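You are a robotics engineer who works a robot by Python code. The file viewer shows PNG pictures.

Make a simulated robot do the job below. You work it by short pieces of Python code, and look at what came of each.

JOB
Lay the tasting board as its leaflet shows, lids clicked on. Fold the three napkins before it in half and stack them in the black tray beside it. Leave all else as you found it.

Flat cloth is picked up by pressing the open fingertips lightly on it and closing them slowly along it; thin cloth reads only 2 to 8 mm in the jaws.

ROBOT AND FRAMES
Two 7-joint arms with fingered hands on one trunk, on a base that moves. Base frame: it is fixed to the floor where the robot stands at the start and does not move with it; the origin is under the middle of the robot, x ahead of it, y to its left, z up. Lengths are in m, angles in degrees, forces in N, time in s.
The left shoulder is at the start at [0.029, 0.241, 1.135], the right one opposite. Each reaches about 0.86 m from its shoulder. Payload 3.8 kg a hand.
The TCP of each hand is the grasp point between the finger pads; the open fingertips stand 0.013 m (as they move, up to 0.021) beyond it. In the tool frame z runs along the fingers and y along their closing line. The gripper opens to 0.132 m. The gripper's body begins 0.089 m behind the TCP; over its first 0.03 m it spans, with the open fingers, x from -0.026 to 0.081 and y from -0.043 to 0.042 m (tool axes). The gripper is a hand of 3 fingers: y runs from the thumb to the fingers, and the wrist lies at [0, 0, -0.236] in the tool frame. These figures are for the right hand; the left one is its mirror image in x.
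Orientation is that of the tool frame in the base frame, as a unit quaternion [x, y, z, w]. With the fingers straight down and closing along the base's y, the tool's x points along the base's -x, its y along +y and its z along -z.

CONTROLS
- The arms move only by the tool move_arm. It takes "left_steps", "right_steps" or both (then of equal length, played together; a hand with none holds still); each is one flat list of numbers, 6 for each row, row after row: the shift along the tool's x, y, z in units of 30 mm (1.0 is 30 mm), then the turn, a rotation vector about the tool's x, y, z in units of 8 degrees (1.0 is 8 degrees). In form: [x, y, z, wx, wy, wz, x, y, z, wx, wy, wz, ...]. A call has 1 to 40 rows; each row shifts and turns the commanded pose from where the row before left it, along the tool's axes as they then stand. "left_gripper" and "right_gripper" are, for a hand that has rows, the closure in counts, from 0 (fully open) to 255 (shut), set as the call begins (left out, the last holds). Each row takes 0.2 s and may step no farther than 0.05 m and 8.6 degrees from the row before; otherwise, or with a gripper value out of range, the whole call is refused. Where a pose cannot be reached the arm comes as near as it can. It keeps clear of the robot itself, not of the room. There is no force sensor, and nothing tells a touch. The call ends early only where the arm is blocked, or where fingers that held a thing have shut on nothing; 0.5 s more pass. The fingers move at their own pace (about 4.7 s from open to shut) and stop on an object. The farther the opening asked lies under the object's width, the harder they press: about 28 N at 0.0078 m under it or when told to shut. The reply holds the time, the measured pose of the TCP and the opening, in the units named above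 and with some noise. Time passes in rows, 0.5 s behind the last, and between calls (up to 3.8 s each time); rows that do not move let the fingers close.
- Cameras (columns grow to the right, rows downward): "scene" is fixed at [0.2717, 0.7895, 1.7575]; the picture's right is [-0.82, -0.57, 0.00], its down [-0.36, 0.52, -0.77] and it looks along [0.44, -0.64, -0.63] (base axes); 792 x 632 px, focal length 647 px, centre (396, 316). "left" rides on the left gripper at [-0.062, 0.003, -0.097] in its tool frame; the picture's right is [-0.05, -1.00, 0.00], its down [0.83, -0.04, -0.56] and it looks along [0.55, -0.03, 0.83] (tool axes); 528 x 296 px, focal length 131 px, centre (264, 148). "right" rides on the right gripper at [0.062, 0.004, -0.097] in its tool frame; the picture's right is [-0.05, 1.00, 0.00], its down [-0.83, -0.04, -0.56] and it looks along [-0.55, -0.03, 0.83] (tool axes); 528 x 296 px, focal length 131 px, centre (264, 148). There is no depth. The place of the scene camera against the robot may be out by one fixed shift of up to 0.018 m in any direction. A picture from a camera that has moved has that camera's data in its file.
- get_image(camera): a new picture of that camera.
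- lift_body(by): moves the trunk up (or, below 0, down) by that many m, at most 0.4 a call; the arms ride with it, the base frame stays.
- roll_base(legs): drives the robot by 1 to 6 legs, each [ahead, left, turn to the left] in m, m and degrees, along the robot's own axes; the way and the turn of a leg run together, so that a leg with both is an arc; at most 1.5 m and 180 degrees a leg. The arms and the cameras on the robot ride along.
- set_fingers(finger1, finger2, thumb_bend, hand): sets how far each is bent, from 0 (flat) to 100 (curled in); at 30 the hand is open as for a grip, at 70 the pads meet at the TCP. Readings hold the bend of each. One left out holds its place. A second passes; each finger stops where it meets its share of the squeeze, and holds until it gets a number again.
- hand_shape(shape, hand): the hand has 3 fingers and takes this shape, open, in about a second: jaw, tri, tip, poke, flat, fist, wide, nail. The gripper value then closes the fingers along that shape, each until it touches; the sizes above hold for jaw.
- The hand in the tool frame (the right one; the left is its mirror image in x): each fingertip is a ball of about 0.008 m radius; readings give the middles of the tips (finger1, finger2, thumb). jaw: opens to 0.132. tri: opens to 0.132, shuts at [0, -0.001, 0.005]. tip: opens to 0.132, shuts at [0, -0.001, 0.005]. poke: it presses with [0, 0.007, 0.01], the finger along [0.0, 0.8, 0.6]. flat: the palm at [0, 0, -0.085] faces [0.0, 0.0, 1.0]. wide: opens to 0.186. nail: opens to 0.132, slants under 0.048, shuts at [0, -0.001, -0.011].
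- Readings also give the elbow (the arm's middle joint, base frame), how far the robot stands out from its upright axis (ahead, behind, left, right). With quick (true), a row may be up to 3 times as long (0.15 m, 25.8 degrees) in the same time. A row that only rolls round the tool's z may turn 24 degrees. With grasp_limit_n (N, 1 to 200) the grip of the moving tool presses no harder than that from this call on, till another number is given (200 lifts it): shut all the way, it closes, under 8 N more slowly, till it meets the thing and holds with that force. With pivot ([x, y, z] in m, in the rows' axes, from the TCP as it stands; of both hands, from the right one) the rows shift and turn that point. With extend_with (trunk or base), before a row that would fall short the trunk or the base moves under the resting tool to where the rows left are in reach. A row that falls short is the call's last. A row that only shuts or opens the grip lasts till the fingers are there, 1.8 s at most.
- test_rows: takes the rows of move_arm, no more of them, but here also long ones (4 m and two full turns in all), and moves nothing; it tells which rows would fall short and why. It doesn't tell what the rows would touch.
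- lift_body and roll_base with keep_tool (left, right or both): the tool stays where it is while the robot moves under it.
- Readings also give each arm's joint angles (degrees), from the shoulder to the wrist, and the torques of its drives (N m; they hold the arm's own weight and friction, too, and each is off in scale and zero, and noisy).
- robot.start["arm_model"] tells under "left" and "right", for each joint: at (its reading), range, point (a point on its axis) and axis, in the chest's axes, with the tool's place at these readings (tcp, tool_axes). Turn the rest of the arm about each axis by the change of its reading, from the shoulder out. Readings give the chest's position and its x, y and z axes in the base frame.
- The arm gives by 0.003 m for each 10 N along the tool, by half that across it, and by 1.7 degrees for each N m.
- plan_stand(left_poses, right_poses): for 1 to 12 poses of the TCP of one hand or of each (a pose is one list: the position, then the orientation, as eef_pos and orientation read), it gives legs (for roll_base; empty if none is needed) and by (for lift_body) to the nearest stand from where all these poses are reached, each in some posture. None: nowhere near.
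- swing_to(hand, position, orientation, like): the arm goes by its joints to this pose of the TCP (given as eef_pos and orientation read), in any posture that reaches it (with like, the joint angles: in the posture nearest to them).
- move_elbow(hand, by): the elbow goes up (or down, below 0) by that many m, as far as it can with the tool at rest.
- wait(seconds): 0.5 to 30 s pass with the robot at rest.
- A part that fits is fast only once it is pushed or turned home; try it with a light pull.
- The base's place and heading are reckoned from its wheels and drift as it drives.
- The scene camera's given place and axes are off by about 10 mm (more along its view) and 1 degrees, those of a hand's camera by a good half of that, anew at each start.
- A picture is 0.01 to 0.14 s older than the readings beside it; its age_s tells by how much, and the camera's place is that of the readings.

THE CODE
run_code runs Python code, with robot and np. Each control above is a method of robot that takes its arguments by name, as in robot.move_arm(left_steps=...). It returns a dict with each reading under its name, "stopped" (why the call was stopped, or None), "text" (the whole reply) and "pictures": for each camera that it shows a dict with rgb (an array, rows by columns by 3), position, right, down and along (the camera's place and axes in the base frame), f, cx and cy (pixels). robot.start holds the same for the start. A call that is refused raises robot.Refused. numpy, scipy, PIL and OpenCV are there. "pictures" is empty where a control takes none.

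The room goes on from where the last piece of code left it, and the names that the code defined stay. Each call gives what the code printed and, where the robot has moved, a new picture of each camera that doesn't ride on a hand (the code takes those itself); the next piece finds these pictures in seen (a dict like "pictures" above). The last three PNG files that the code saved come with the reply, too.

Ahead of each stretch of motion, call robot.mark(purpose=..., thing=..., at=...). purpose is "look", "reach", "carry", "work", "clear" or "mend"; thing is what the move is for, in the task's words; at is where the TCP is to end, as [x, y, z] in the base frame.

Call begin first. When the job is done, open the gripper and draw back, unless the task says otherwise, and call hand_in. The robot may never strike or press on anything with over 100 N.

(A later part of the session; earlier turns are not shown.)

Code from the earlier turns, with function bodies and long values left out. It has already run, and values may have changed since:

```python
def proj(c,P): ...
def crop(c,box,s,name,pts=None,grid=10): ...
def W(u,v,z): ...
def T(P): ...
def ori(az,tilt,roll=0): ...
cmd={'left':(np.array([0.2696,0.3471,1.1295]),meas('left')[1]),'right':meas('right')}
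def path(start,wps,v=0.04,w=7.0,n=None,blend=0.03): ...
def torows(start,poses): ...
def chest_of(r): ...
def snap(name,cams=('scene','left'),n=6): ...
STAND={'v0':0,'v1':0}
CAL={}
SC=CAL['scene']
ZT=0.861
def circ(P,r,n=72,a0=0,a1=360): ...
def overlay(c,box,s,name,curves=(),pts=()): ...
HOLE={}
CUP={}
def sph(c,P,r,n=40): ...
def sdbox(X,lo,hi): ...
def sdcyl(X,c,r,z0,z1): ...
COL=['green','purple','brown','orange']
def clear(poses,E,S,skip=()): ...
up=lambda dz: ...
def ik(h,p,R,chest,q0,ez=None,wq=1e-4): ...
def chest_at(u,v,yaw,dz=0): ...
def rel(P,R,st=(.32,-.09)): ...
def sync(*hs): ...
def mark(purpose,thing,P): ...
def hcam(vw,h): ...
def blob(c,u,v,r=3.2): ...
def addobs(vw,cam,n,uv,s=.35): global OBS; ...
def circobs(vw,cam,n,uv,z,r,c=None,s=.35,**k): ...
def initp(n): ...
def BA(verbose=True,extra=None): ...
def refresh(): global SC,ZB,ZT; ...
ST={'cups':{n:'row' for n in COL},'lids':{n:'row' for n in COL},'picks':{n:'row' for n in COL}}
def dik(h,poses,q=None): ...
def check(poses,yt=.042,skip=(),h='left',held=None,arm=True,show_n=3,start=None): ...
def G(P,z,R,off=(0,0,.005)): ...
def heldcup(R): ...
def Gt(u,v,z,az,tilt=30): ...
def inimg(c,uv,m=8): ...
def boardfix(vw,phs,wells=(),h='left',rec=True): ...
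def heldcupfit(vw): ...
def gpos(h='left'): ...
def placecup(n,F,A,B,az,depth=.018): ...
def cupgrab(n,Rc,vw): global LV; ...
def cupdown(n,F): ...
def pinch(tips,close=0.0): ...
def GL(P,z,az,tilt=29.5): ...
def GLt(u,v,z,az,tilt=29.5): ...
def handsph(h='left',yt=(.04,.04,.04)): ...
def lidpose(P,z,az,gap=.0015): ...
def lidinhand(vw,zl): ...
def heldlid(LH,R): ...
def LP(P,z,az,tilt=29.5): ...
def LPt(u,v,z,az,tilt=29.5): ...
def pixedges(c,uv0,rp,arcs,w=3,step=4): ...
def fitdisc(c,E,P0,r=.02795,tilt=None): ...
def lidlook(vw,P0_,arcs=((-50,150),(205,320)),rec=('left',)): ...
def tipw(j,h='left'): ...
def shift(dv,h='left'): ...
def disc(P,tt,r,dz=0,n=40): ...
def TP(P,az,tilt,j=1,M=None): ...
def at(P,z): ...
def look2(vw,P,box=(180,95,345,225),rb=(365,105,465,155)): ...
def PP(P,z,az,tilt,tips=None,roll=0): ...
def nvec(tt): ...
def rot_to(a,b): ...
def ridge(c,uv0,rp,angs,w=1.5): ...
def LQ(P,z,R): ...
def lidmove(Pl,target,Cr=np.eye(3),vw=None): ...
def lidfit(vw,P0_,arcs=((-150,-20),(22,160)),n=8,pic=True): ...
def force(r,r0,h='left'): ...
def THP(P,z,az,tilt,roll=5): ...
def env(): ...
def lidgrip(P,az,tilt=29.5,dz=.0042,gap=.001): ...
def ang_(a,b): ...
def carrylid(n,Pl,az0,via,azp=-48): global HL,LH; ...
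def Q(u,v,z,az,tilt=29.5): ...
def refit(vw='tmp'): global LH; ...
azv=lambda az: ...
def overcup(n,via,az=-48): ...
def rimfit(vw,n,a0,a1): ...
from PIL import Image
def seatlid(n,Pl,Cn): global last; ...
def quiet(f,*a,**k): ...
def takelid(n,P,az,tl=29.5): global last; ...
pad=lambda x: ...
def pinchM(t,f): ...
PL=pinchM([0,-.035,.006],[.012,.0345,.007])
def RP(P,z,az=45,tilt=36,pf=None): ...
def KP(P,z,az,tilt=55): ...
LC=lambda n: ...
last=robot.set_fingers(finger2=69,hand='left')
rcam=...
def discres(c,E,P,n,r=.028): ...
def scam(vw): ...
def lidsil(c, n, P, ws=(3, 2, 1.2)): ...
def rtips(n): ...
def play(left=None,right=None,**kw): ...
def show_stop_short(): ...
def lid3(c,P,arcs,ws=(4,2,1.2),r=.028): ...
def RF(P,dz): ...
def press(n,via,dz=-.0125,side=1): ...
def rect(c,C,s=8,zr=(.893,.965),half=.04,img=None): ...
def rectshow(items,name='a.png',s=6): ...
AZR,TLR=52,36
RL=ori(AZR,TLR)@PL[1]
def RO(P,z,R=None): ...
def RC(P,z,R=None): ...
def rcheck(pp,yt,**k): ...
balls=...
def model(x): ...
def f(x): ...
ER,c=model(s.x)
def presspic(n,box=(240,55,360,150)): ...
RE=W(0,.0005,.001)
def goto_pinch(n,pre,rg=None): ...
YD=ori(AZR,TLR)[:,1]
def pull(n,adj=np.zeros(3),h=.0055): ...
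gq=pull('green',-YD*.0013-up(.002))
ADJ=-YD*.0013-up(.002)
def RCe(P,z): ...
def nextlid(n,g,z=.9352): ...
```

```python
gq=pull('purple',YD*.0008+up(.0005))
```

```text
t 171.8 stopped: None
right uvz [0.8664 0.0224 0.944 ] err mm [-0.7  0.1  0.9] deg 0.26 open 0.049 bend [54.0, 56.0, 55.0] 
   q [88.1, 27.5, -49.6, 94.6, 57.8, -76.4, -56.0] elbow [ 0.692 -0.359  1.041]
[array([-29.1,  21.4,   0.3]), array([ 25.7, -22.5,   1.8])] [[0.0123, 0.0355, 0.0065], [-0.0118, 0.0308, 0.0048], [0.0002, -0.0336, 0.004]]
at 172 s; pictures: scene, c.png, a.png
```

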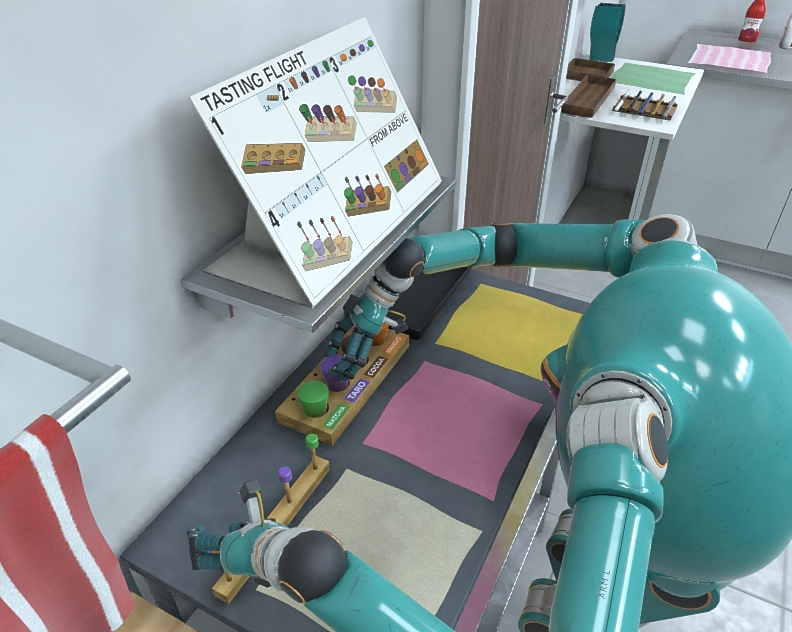

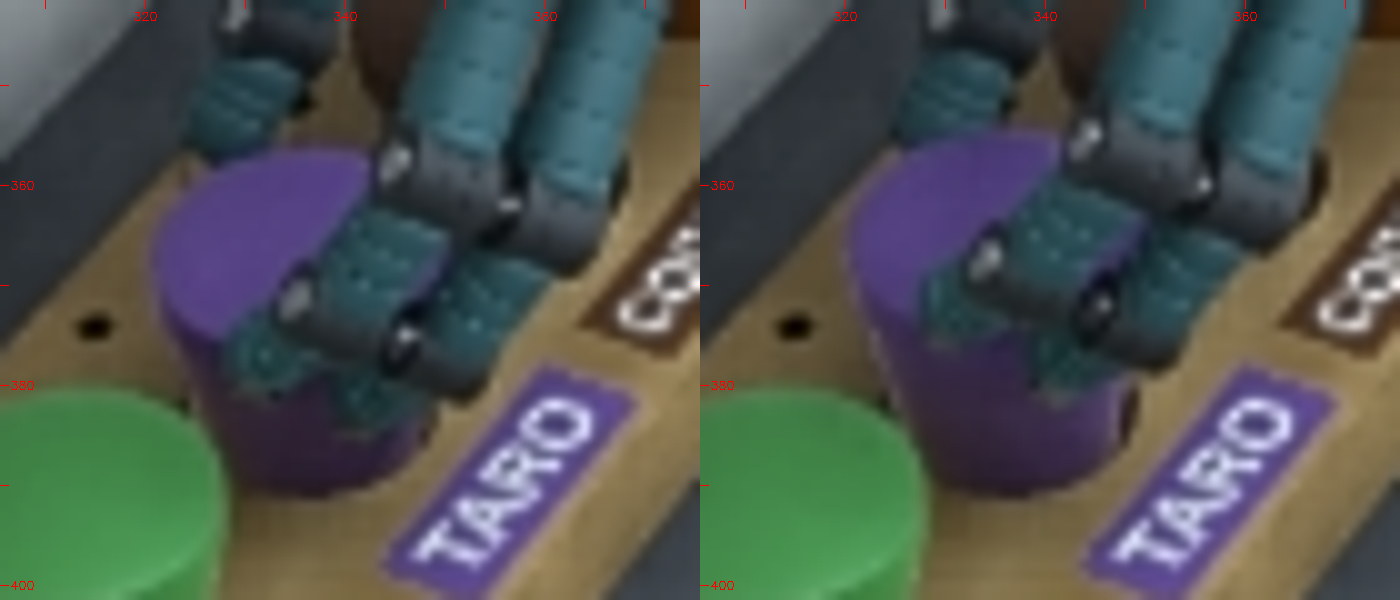

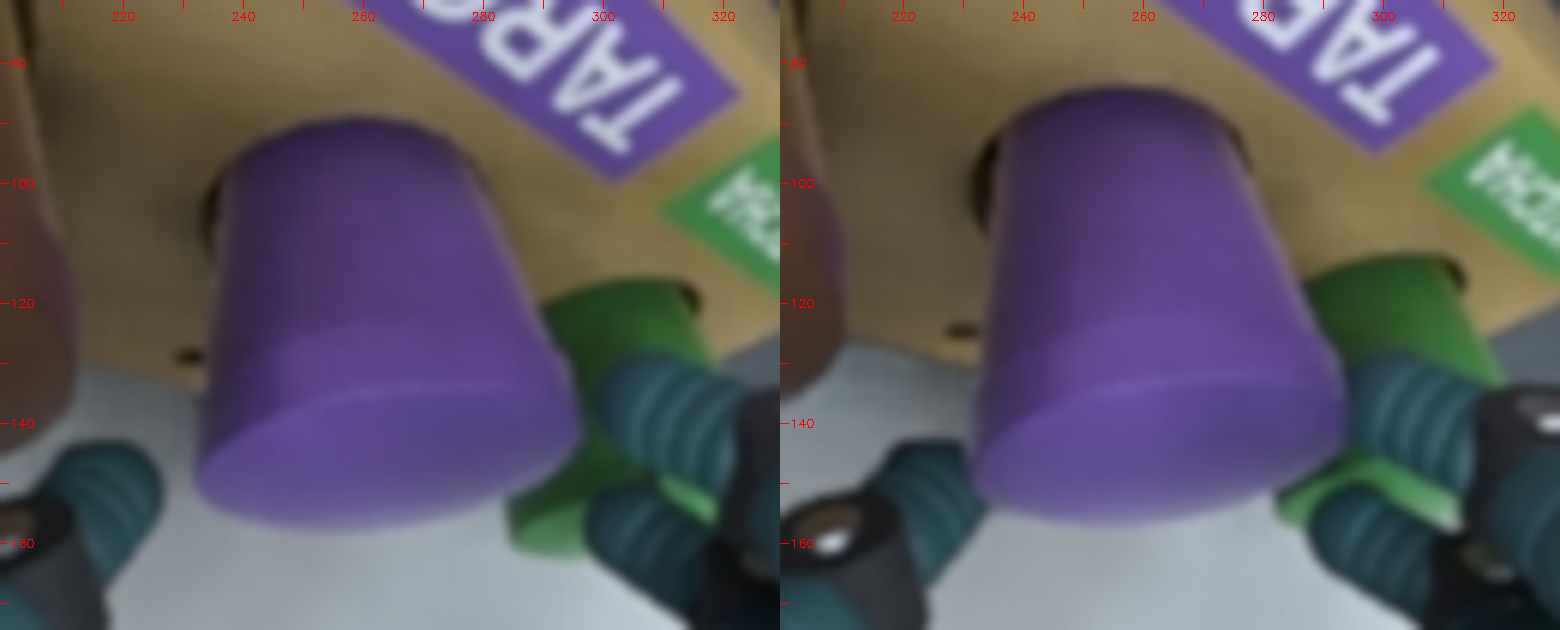

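```python
ADJ=-YD*.0005-up(.0015)
if nextlid('brown',gq):
    c=rcam('q0_brown');P,e_,E=lid3(c,at(LC('brown'),.938),((AZR-100,AZR+100),),ws=(3,2));print((T(P-at(LC('brown'),.938))*1000).round(1),e_)
```

```text
t 172.5 stopped: None
right uvz [0.8671 0.0221 0.9388] err mm [ 0.  -0.2  1.7] deg 0.41 open 0.0493 bend [54.0, 56.0, 55.0] 
   q [87.5, 27.4, -49.9, 94.5, 57.3, -75.9, -56.2] elbow [ 0.691 -0.36   1.038]
  pred q [ 82.  38. -46. 103.  62. -77. -60.] elbow [ 0.676 -0.424  1.034]
  clear 8 rows [(4, 'lidbrown', 8), (4, 'lidpurple', 1), (6, 'cupbrown', 8), (8, 'cuppurple', 1), (9, 'lidorange', 8)]
t 175.8 stopped: None
right uvz [ 0.8685 -0.0509  0.9385] err mm [-0.5  0.2  0.9] deg 0.16 open 0.0643 bend [51.0, 51.0, 51.0] 
   q [82.1, 37.6, -45.9, 102.4, 61.7, -76.3, -60.1] elbow [ 0.676 -0.424  1.033]
[array([-32.2,  23.9,  -3.2]), array([ 32.2, -28.3,  -4.4])]
[ 4.6  4.3 -2.1] 0.2860204955589911
at 176 s; pictures: scene, b.png
```

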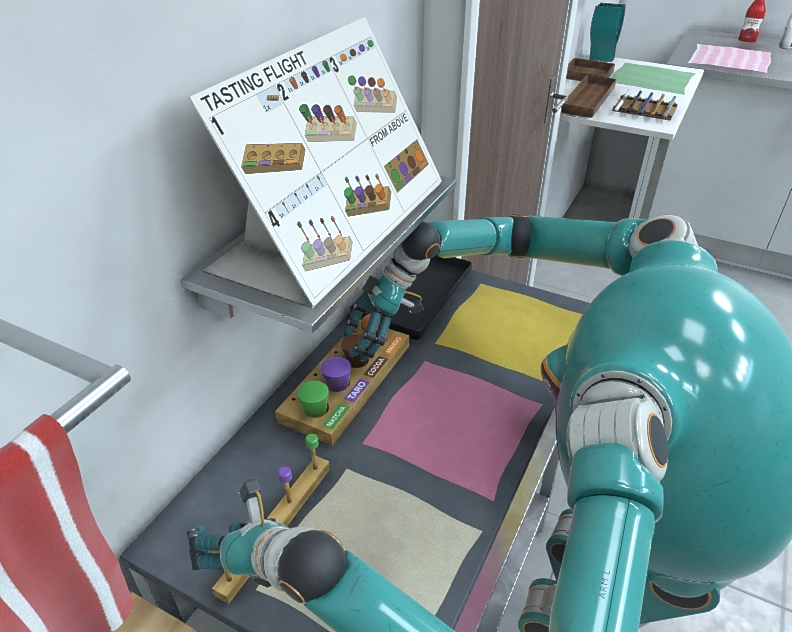

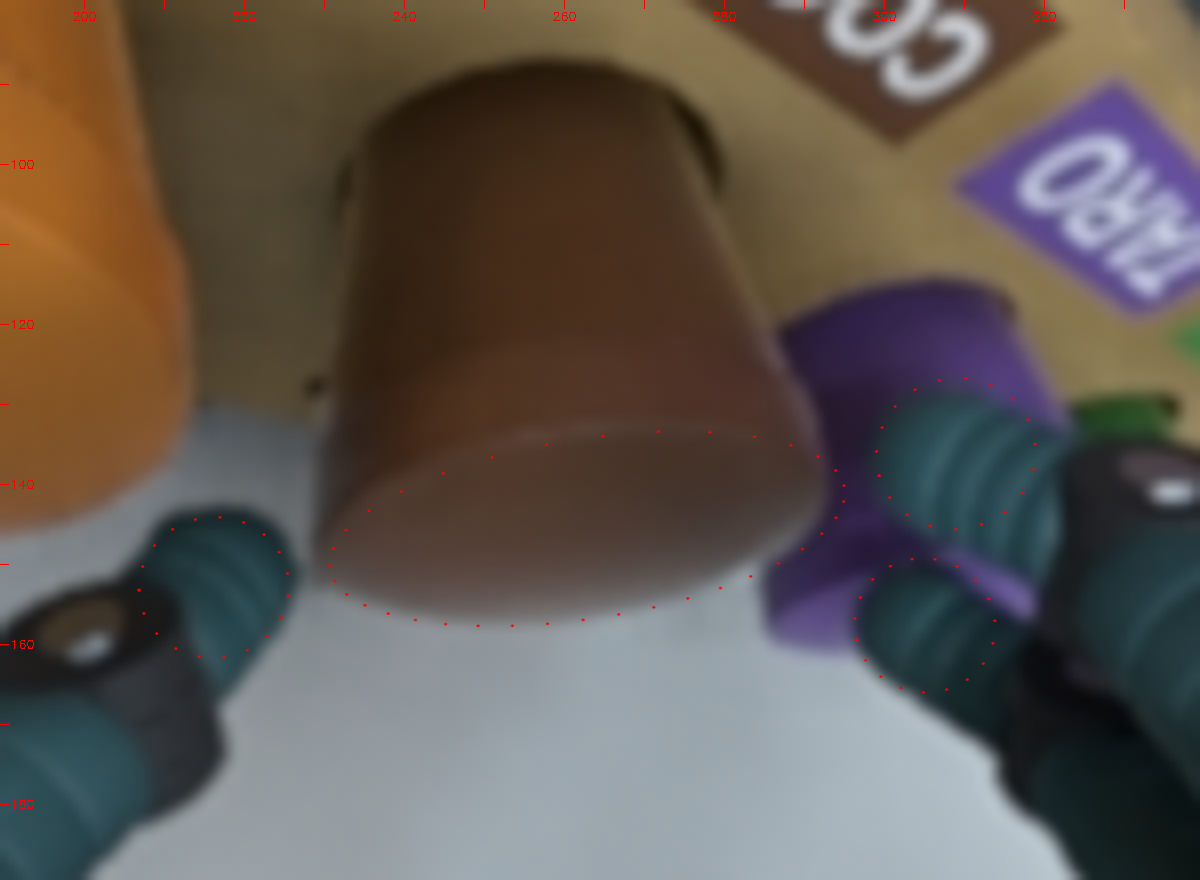

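```python
gq=pull('brown',-YD*.0018-up(.0007))
```

```text
t 177.3 stopped: None
right uvz [ 0.8703 -0.0521  0.9432] err mm [-0.1  0.1  0.8] deg 0.29 open 0.048 bend [54.0, 58.0, 55.0] 
   q [82.6, 37.8, -45.6, 102.2, 62.2, -76.6, -60.3] elbow [ 0.677 -0.424  1.035]
[array([-26.1,  19.8,  -0.6]), array([ 27.2, -23.2,   1.5])] [[0.012, 0.0345, 0.0067], [-0.0122, 0.0283, 0.0048], [0.0, -0.0329, 0.0036]]
at 177 s; pictures: scene, c.png, a.png
```

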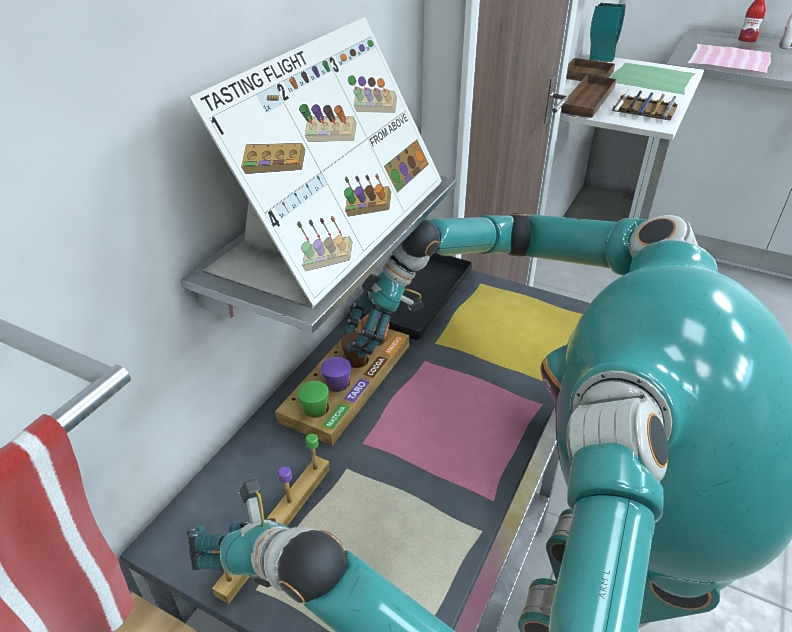

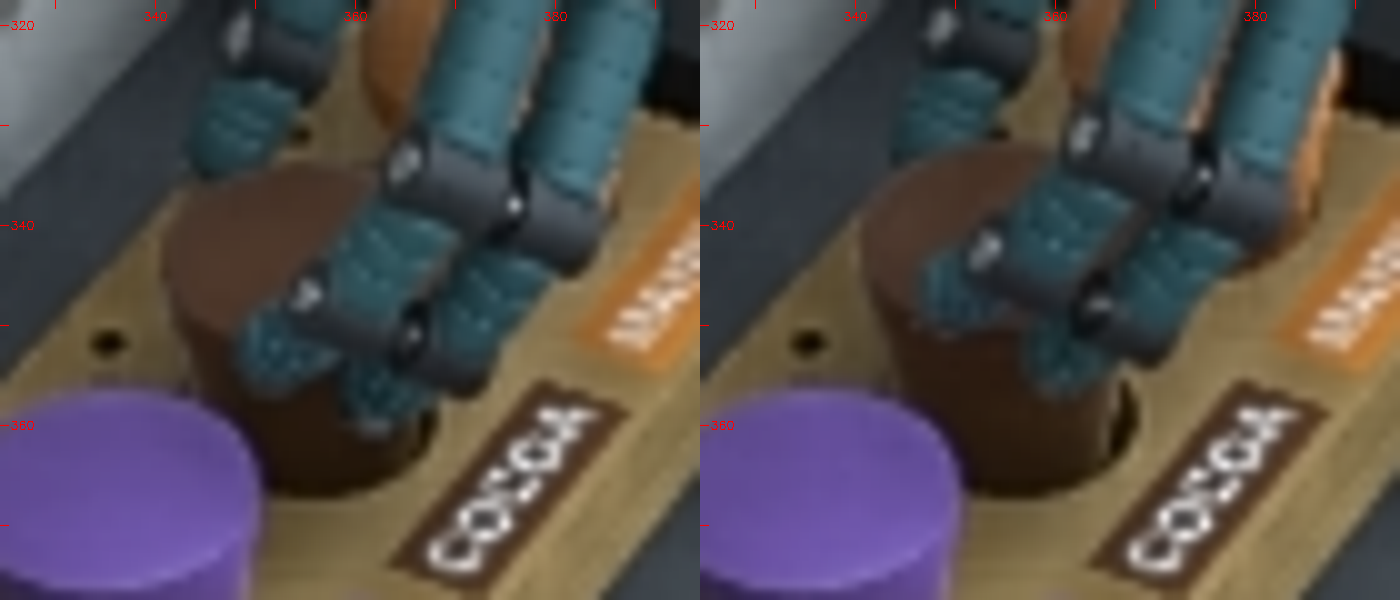

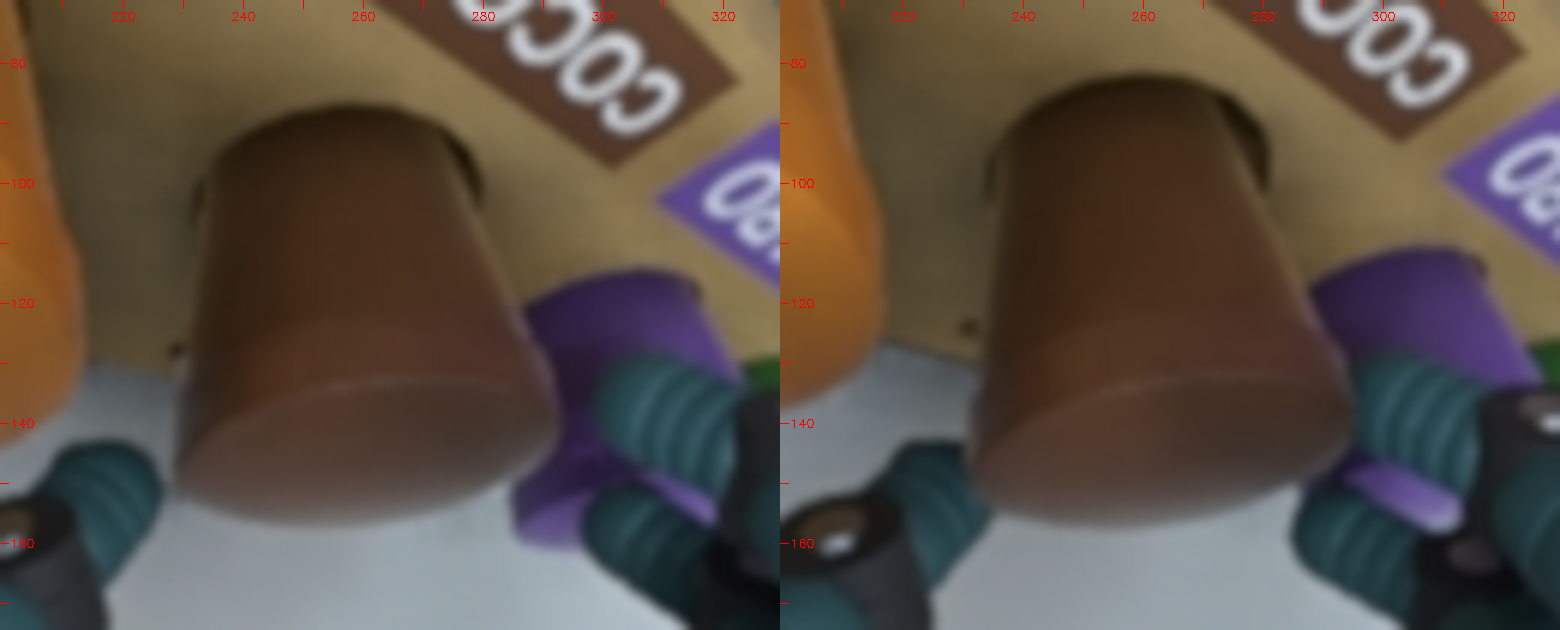

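```python
ADJ=-YD*.0008-up(.0018)
P,e_,E=lidsil(scam('q0_purple'),'orange',at(LC('orange'),.940));print((T(P-HOLE['orange'])*1000).round(1),e_)
nextlid('orange',gq,z=.9367)
```

```text
[ 3.4 -2.8 44.4] 0.6641077793782431
t 178.1 stopped: None
right uvz [ 0.8703 -0.0524  0.9375] err mm [-0.1 -0.2  1.1] deg 0.16 open 0.0495 bend [54.0, 56.0, 55.0] 
   q [82.0, 37.8, -45.8, 102.2, 61.8, -76.1, -60.4] elbow [ 0.676 -0.425  1.033]
  pred q [ 76.  48. -40. 109.  68. -76. -65.] elbow [ 0.647 -0.486  1.034]
  clear 8 rows [(2, 'lidbrown', 1), (4, 'lidorange', 8), (6, 'cupbrown', 1), (6, 'cuporange', 8), (9, 'lidpurple', 1)]
t 181.3 stopped: None
right uvz [ 0.8675 -0.1261  0.9392] err mm [ 0.2 -0.   0.4] deg 0.38 open 0.0638 bend [50.0, 51.0, 51.0] 
   q [76.0, 48.1, -40.5, 107.7, 68.2, -75.0, -66.5] elbow [ 0.647 -0.486  1.032]
[array([-31.1,  24.7,  -3.7]), array([ 31.9, -27.9,  -4.5])]
at 181 s; pictures: scene, b.png
```

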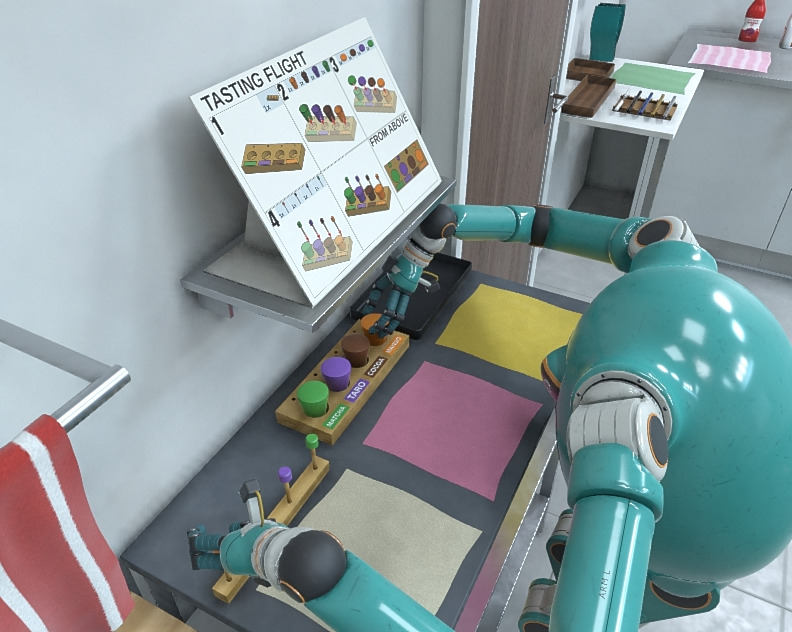

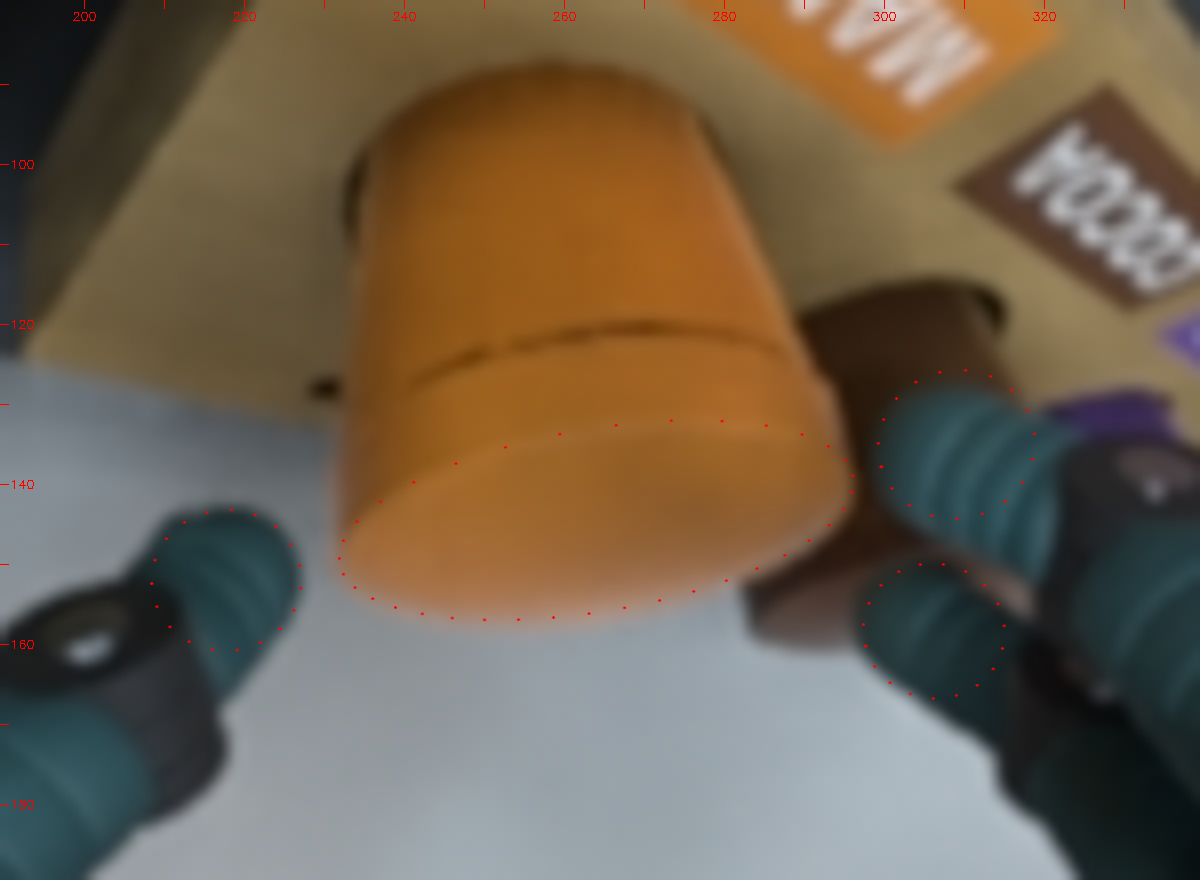

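```python
g=shift(YD*.0003-up(.0003),'right');gq=g
r=play(None,[g,g,g]+path(g,[(g[0]+up(.016),g[1])],n=4),rg=158,grasp_limit_n=10);print(rtips('orange'),r['right_fingertips'])
n='orange';snap('q1_'+n,('scene','right'),n=10);STAND['q1_'+n]=1
x,y=np.round(proj(SC,at(LC(n),.93))).astype(int)
Image.fromarray(np.hstack([crop(scam(v_+n),(x-30,y-32,x+40,y+28),10,'c.png') for v_ in ('q0_','q1_')])).save('c.png')
Image.fromarray(np.hstack([crop(rcam(v_+n),(200,60,330,175),6,'a.png') for v_ in ('q0_','q1_')])).save('a.png')
```

```text
t 183.7 stopped: None
right uvz [ 0.8673 -0.1255  0.9551] err mm [0.2 0.3 0.6] deg 0.38 open 0.0495 bend [54.0, 56.0, 55.0] 
   q [77.7, 48.3, -39.7, 107.8, 69.6, -76.5, -65.9] elbow [ 0.651 -0.484  1.041]
[array([-26.7,  19.8,  11.8]), array([ 27.2, -21.8,  12.9])] [[0.0121, 0.0332, 0.0062], [-0.0111, 0.0317, 0.0047], [-0.0005, -0.0337, 0.0041]]
at 184 s; pictures: scene, c.png, a.png
```

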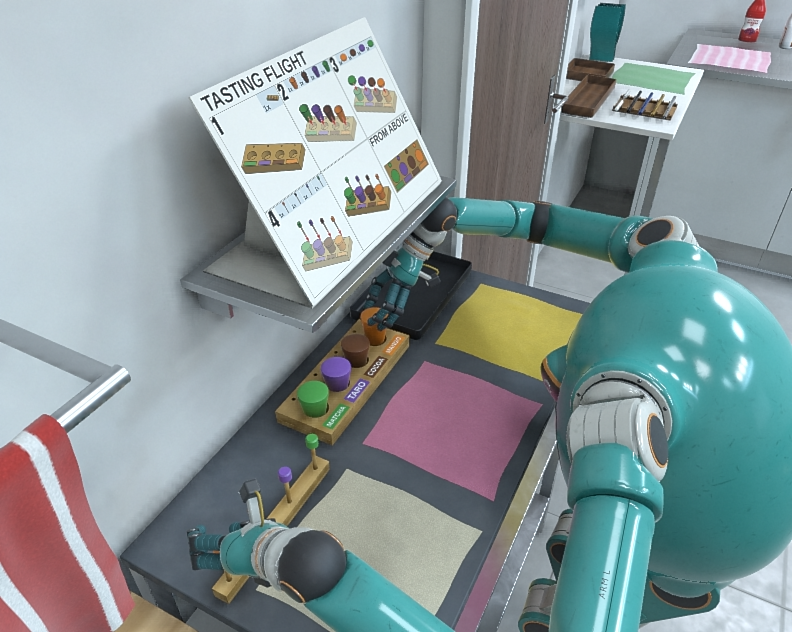

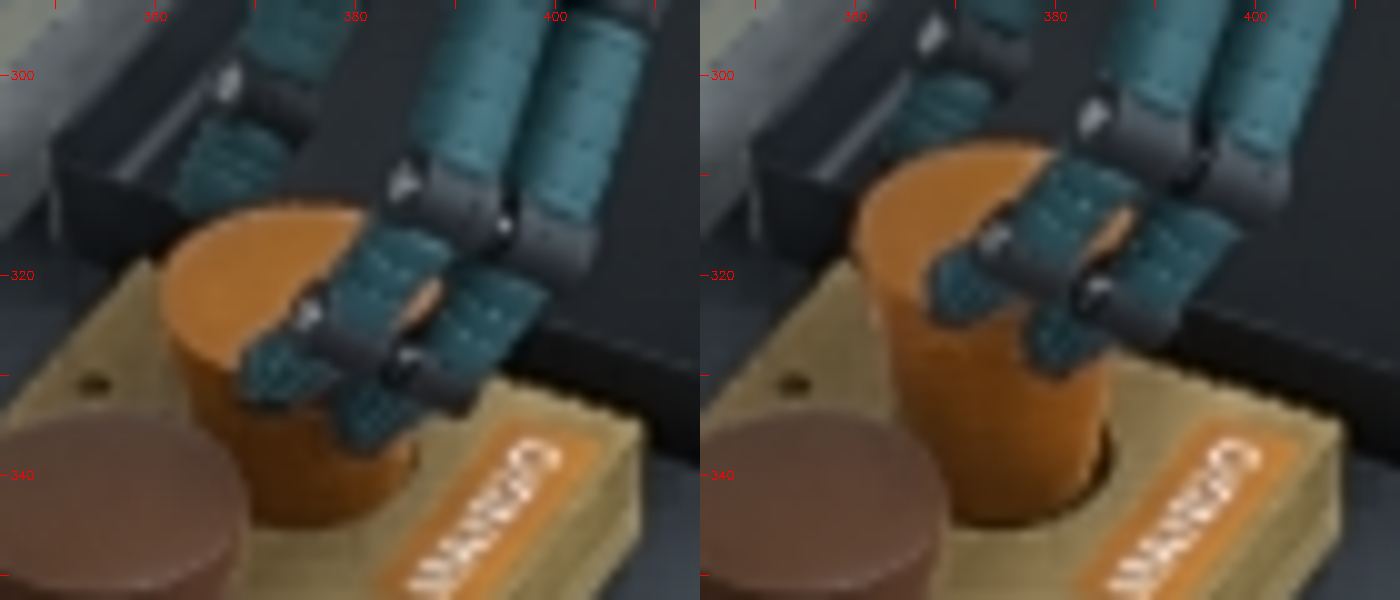

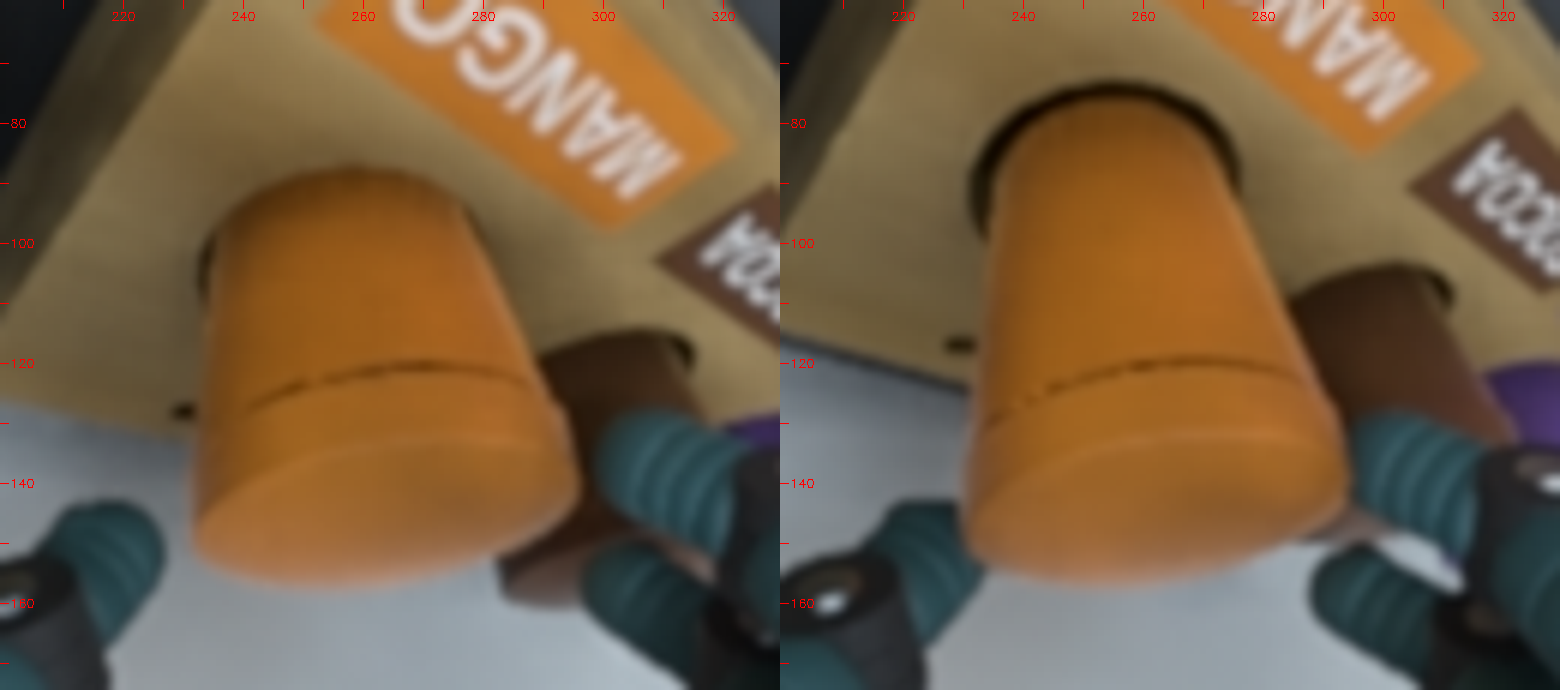

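```python
print({k:T(CUP[k]).round(4) for k in COL},{k:T(CAL['P'][k]).round(3) for k in ('pFR','pNR','yFL','yNL')})
def sph(h,pose,yt): S=handsph(h,yt);return pose[0]+S[:,:3]@pose[1].T,S[:,3]
def hh(pl,pr,yl,yr):
    A,ra=sph('left',pl,yl);B,rb=sph('right',(pr[0]+ER,pr[1]),yr);rb=rb.copy();rb[[0,18,36]]=.011;D=np.linalg.norm(A[:,None]-B[None],axis=2)-ra[:,None]-rb[None];i,j=np.unravel_index(D.argmin(),D.shape);return round(D.min()*1000),int(i),int(j)
CT=W(.68,-.1675,ZT)
for azr in (40,52,65,80):
  o=[]
  for azl in (-50,-65,-80,-95):
    for tl in (48,58):
      pr=RC(CT,.9185,ori(azr,TLR)@PL[1]);pl=G(CT,.8885,ori(azl,tl));A,ra=sph('left',pl,(.036,)*3)
      o.append((azl,tl,min(hh(pl,pr,(.036,)*3,(.034,.031,.034))[0],hh(pl,pr,(.027,)*3,(.034,.031,.034))[0]),round(((A[:,2]-ra).min()-ZT)*1000)))
  print(azr,o)
```

```text
{'green': array([0.9282, 0.2805, 0.9164]), 'purple': array([0.9282, 0.4298, 0.9162]), 'brown': array([0.9334, 0.2046, 0.9163]), 'orange': array([0.9277, 0.3552, 0.9166])} {'pFR': array([ 0.756, -0.141,  0.865]), 'pNR': array([ 0.503, -0.134,  0.865]), 'yFL': array([ 0.76 , -0.2  ,  0.865]), 'yNL': array([ 0.508, -0.193,  0.865])}
40 [(-50, 48, -2, 7), (-50, 58, -2, 6), (-65, 48, 1, 7), (-65, 58, 6, 6), (-80, 48, 1, 7), (-80, 58, 8, 6), (-95, 48, -1, 7), (-95, 58, 2, 6)]
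52 [(-50, 48, 0, 7), (-50, 58, 4, 6), (-65, 48, 1, 7), (-65, 58, 9, 6), (-80, 48, 0, 7), (-80, 58, 3, 6), (-95, 48, -4, 7), (-95, 58, 0, 6)]
65 [(-50, 48, 1, 7), (-50, 58, 9, 6), (-65, 48, 1, 7), (-65, 58, 3, 6), (-80, 48, -3, 7), (-80, 58, 0, 6), (-95, 48, -2, 7), (-95, 58, 1, 6)]
80 [(-50, 48, 1, 7), (-50, 58, 3, 6), (-65, 48, -3, 7), (-65, 58, 0, 6), (-80, 48, -2, 7), (-80, 58, 1, 6), (-95, 48, -6, 7), (-95, 58, -3, 6)]
at 184 s; pictures: none, as the robot has not moved
```

```python
ST['cups']['orange']='hand';ST['lids']['orange']='hand'
p0,R0=gq;dT=at(CT-LC('orange'),-.0142)
gT=(p0+dT,R0)
def cupsph(pose):
    c0=LC('orange')+(pose[0]-p0);return c0
wr=[shift(up(.007),'right'),(p0+W(-.075,-.02,.023),R0),(gT[0]+W(.01,0,.02),R0),(gT[0]+up(.008),R0),(gT[0]-up(.0005),R0)]
pr=path(cmd['right'],wr[:1],n=2)+path(wr[0],wr[1:],n=11,blend=.015)
Hc=np.array([np.r_[R0.T@(X-(p0+ER)),.002] for z_,r_ in ((.8833,.0165),(.9,.02),(.935,.026)) for X in circ(at(LC('orange'),z_),r_,14)])
rcheck(pr,(.034,)*3,held=Hc,show_n=5)
gL=G(CT,.8895,ori(-65,58));zl=gL[1][:,2];preL=(gL[0]-zl*.065+up(.004),gL[1])
wl=[shift(W(-.01,-.005,.02)),(G(W(.70,.25,0),1.0,ori(-35,56))),(preL[0]-zl*.04+up(.01),gL[1]),preL]
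pl=path(cmd['left'],wl,n=13,blend=.04)
print(max(np.linalg.norm(a[0]-b[0]) for a,b in zip(pl,pl[1:])))
check(pl,yt=(.04,)*3,show_n=5);print([hh(a,b,(.04,)*3,(.034,.031,.034))[0] for a,b in zip(pl,pr)])
pin=path(preL,[gL],n=4);check(pl+pin,yt=(.04,)*3,show_n=3);print([hh(a,gT,(.039,)*3,(.034,.031,.034)) for a in pin])
```

```text
pred q [ 61.  62. -35. 148.  63. -80. -43.] elbow [ 0.578 -0.562  1.023]
  clear 13 rows [(4, 'board', 1), (10, 'shelf', 3), (23, 'lidbrown', 1), (27, 'cupbrown', 1), (80, 'brR', 2)]
0.05184698126984581
  pred q [  54.   51.  -47.  150. -143.   61.  -58.] elbow [0.569 0.35  0.956]
  clear 13 rows [(27, 'knobbrown', 1), (32, 'knoborange', 1), (33, 'stickbrown', 1), (36, 'stickorange', 2), (53, 'towel', 1)]
[466, 434, 394, 356, 317, 273, 229, 186, 142, 100, 58, 22, 8]
  pred q [  55.   41.  -53.  139. -150.   60.  -60.] elbow [0.58  0.301 0.922]
  clear 17 rows [(27, 'knobbrown', 1), (32, 'knoborange', 1), (33, 'stickbrown', 1)]
[(5, 36, 3), (6, 36, 0), (12, 44, 5), (12, 48, 5)]
at 184 s; pictures: none, as the robot has not moved
```

```python
CT=W(.748,-.1705,ZT);dT=at(CT-LC('orange'),-.0142);gT=(p0+dT,R0)
wr=[shift(up(.007),'right'),(p0+W(-.085,-.03,.023),R0),(gT[0]+W(.0,0,.022),R0),(gT[0]-up(.0005),R0)]
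pr=path(cmd['right'],wr[:1],n=2)+path(wr[0],wr[1:],n=12,blend=.015)
rcheck(pr,(.034,)*3,held=Hc,show_n=5)
for azl in (-58,-65):
    gL=G(CT,.8895,ori(azl,58));preL=(gL[0]-azv(azl)*.06+up(.012),gL[1])
    wl=[shift(W(-.008,-.008,.02)),(G(W(.73,.22,0),1.0,ori(-35,56))),(preL[0]-azv(azl)*.06+up(.03),gL[1]),preL]
    pl=path(cmd['left'],wl,n=14,blend=.04)
    print(azl,max(np.linalg.norm(a[0]-b[0]) for a,b in zip(pl,pl[1:])))
    print([hh(a,b,(.04,)*3,(.034,.031,.034))[0] for a,b in zip(pl,pr)][-5:])
    pin=path(preL,[(gL[0]-azv(azl)*.015+up(.001),gL[1]),gL],n=4);check(pl+pin,yt=(.04,)*3,show_n=5);print([hh(a,gT,(.039,)*3,(.034,.031,.034)) for a in pin])
    print([T(J[3])[2].round(3) for q,J in dik('left',pl+pin)])
```

```text
pred q [ 63.  61. -35. 135.  66. -76. -54.] elbow [ 0.587 -0.556  1.026]
  clear 14 rows [(4, 'board', 1), (10, 'shelf', 4), (23, 'lidbrown', 1), (27, 'cupbrown', 1), (80, 'brR', 2)]
-58 0.047142299890945316
[129, 96, 64, 37, 24]
  pred q [  56.   37.  -49.  129. -150.   60.  -62.] elbow [0.589 0.28  0.917]
  clear 18 rows [(10, 'board', 18), (26, 'knobbrown', 1), (32, 'knoborange', 1), (32, 'stickbrown', 1), (36, 'knobpurple', 5)]
[(19, 36, 0), (18, 37, 0), (16, 68, 29), (10, 68, 29)]
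[np.float64(1.056), np.float64(1.056), np.float64(1.055), np.float64(1.055), np.float64(1.056), np.float64(1.06), np.float64(1.07), np.float64(1.084), np.float64(1.085), np.float64(1.048), np.float64(0.999), np.float64(0.962), np.float64(0.939), np.float64(0.93), np.float64(0.926), np.float64(0.921), np.float64(0.918), np.float64(0.917)]
-65 0.04645298691732392
[133, 100, 67, 37, 23]
  pred q [  57.   39.  -47.  127. -139.   55.  -72.] elbow [0.592 0.292 0.928]
  clear 18 rows [(8, 'board', 18), (26, 'knobbrown', 1), (32, 'knoborange', 1), (32, 'stickbrown', 1), (36, 'knobgreen', 7)]
[(18, 36, 0), (15, 37, 0), (16, 42, 0), (12, 48, 5)]
[np.float64(1.056), np.float64(1.056), np.float64(1.055), np.float64(1.055), np.float64(1.055), np.float64(1.06), np.float64(1.07), np.float64(1.086), np.float64(1.097), np.float64(1.068), np.float64(1.022), np.float64(0.985), np.float64(0.958), np.float64(0.946), np.float64(0.942), np.float64(0.935), np.float64(0.93), np.float64(0.928)]
at 184 s; pictures: none, as the robot has not moved
```

```python
q0=np.array(last['left_joint angles']);ch=chest_of(last)
for ez in (1.09,1.12,1.15):
    q,e_,J=ik('left',*cmd['left'],ch,q0,ez);qs=dik('left',pl+pin,q);print(ez,q.round(0),round(e_,2),'->',qs[-1][0].round(0),T(qs[-1][1][3]).round(3),max(T(J[3])[2] for q,J in qs).round(3))
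play(pl,pr,test=True);
```

```text
1.09 [ -21.   77.   45.  110.  -86.   41. -123.] 0.0 -> [ -26.  202.   22.  121. -405.  -54.  279.] [0.592 0.034 1.308] 1.376
1.12 [ -29.   81.   47.  110.  -82.   35. -124.] 0.0 -> [ -60.  167.   62.  119. -193.   25.   27.] [0.647 0.243 1.21 ] 1.255
1.15 [ -38.   85.   51.  109.  -76.   29. -126.] 0.0 -> [ -62.  166.   65.  119. -190.   24.   22.] [0.647 0.25  1.201] 1.249
14 rows: left hand would fall short: row 11, 12, 13 (row 11: joint 1, 5 at its end (1 is at the shoulder); short by 0.013 m and 1.0 degrees; another posture of the arm reaches the last pose; with extend_with the robot looks for a place from which the rows are in reach)
left fingertips at the last pose, as now bent (base frame): [[0.753, -0.029, 0.91], [0.746, -0.018, 0.889], [0.708, -0.048, 0.9]]
right fingertips at the last pose, as now bent (base frame): [[0.737, -0.071, 0.916], [0.753, -0.059, 0.93], [0.796, -0.107, 0.917]]
at 184 s; pictures: scene
```

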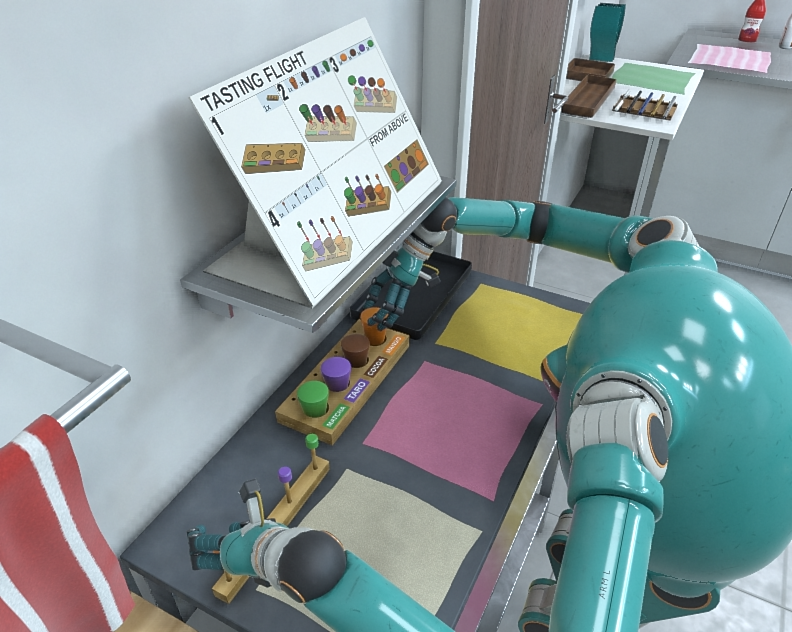

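```python
azl=-62;gL=G(CT,.8895,ori(azl,58));preL=(gL[0]-azv(azl)*.055+up(.012),gL[1])
for uu in (.83,.86):
    wl=[shift(W(.005,-.008,.018)),G(W(uu,.27,0),1.0,ori(-20,52)),G(W(uu-.01,.10,0),.99,ori(-35,50)),G(W(.745,-.05,0),.955,ori(-54,55)),preL]
    pl=path(cmd['left'],wl,n=16,blend=.04);pin=path(preL,[(gL[0]-azv(azl)*.015+up(.001),gL[1]),gL],n=4)
    print(max(np.linalg.norm(a[0]-b[0]) for a,b in zip(pl,pl[1:])));check(pl+pin,yt=(.04,)*3,show_n=5)
    for q,J in dik('left',pl+pin)[1::2]: print(q.round(0),T(J[3]).round(3))
    r=robot.test_rows(left_steps=torows(cmd['left'],pl+pin));print(r['text'])
```

```text
0.0413200920472392
  pred q [  58.   40.  -50.  128. -144.   56.  -65.] elbow [0.597 0.292 0.933]
  clear 20 rows [(9, 'board', 20), (21, 'knobbrown', 2), (23, 'stickbrown', 2), (27, 'lidgreen', 10), (29, 'knoborange', 1)]
[ -11.   76.   42.  115.  -94.   50. -109.] [0.328 0.471 1.072]
[  -5.   85.   32.  122. -100.   46.  -82.] [0.367 0.476 1.105]
[   6.   97.   16.  127. -105.   39.  -63.] [0.41  0.471 1.158]
[  40.   90.  -14.  133. -110.   48.  -58.] [0.467 0.461 1.125]
[  51.   78.  -23.  137. -117.   56.  -57.] [0.514 0.44  1.077]
[  54.   68.  -30.  142. -125.   58.  -57.] [0.546 0.411 1.033]
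[  55.   57.  -40.  141. -135.   58.  -60.] [0.569 0.37  0.983]
[  54.   49.  -46.  137. -141.   55.  -64.] [0.571 0.342 0.949]
[  56.   45.  -48.  133. -143.   55.  -64.] [0.584 0.317 0.939]
[  58.   40.  -50.  128. -144.   56.  -65.] [0.597 0.292 0.933]
every row is in reach
left fingertips at the last pose, as now bent (base frame): [[0.784, -0.079, 0.898], [0.776, -0.069, 0.877], [0.739, -0.1, 0.888]]
0.042945842758854165
  pred q [  59.   40.  -50.  128. -144.   55.  -64.] elbow [0.598 0.292 0.934]
  clear 20 rows [(9, 'board', 20), (21, 'knobbrown', 2), (21, 'lidgreen', 11), (23, 'stickbrown', 2), (24, 'lidpurple', 12)]
[ -10.   77.   41.  114.  -94.   49. -109.] [0.335 0.472 1.075]
[ -0.  89.  25. 118. -99.  43. -82.] [0.387 0.476 1.121]
[  29.  101.   -9.  123. -103.   35.  -63.] [0.437 0.464 1.177]
[  48.   85.  -20.  127. -110.   51.  -63.] [0.493 0.452 1.106]
[  54.   76.  -25.  133. -116.   56.  -60.] [0.527 0.433 1.072]
[  55.   68.  -31.  140. -124.   57.  -58.] [0.548 0.41  1.035]
[  55.   57.  -40.  141. -135.   58.  -60.] [0.569 0.371 0.985]
[  54.   50.  -46.  137. -141.   54.  -64.] [0.572 0.342 0.95 ]
[  56.   45.  -48.  133. -143.   55.  -64.] [0.585 0.317 0.94 ]
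[  59.   40.  -50.  128. -144.   55.  -64.] [0.598 0.292 0.934]
every row is in reach
left fingertips at the last pose, as now bent (base frame): [[0.784, -0.079, 0.897], [0.776, -0.068, 0.877], [0.739, -0.1, 0.888]]
at 184 s; pictures: scene
```

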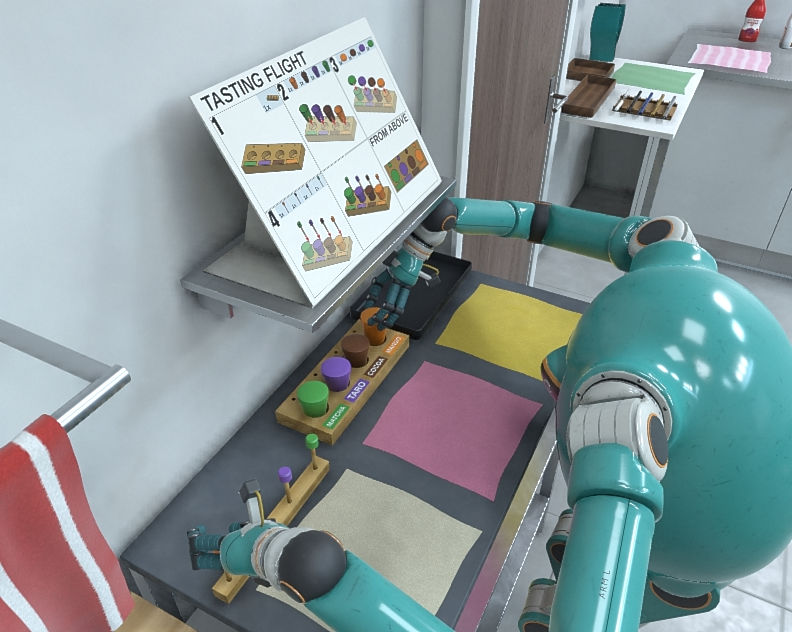

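```python
uu=.85;w3=G(W(.742,-.07,0),.945,ori(-56,56))
wl=[shift(W(.005,-.008,.018)),G(W(uu,.27,0),1.0,ori(-20,52)),G(W(uu-.015,.10,0),.99,ori(-35,50)),w3]
pl=path(cmd['left'],wl,n=15,blend=.04)
pr=path(cmd['right'],wr[:1],n=2)+path(wr[0],wr[1:],n=13,blend=.015)
m=check(pl,yt=(.04,)*3,show_n=4);m2=rcheck(pr,(.034,)*3,held=Hc,show_n=3);m3=min(hh(a,b,(.04,)*3,(.034,.031,.034))[0] for a,b in zip(pl,pr));print(m3)
if m>10 and m2>3 and m3>15:
    mark('mend','orange lid',gT[0])
    r=play(pl,pr,lg=139)
    STAND['t1']=1;d=snap('t1',('scene','left','right'),n=8)
    crop(d['right'],(190,50,350,190),6,'a.png');crop(d['left'],(160,40,400,220),5,'b.png');print(r['right_fingertips'])
```

```text
pred q [  56.   59.  -38.  141. -132.   58.  -59.] elbow [0.57  0.376 0.996]
  clear 15 rows [(21, 'knobbrown', 2), (22, 'lidgreen', 11), (23, 'lidpurple', 12), (23, 'stickbrown', 2)]
  pred q [ 63.  61. -35. 135.  66. -76. -54.] elbow [ 0.587 -0.556  1.026]
  clear 15 rows [(4, 'board', 1), (10, 'shelf', 4), (23, 'lidbrown', 1)]
34
t 187.1 stopped: None
left uvz [ 0.7379 -0.0667  0.9464] err mm [-1.7 -0.1 -1.4] deg 0.30 open 0.0592 bend [52.0, 52.0, 52.0] 
   q [55.0, 57.1, -36.6, 141.7, -132.7, 60.3, -59.9] elbow [0.568 0.373 0.986]
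right uvz [ 0.7541 -0.172   0.9243] err mm [-0.1  0.2  0.5] deg 0.28 open 0.0495 bend [54.0, 56.0, 55.0] 
   q [63.3, 61.0, -36.0, 134.2, 66.6, -74.7, -54.6] elbow [ 0.586 -0.558  1.027]
[[0.0121, 0.0332, 0.0062], [-0.0111, 0.0317, 0.0047], [-0.0005, -0.0337, 0.0041]]
at 187 s; pictures: scene, a.png, b.png
```

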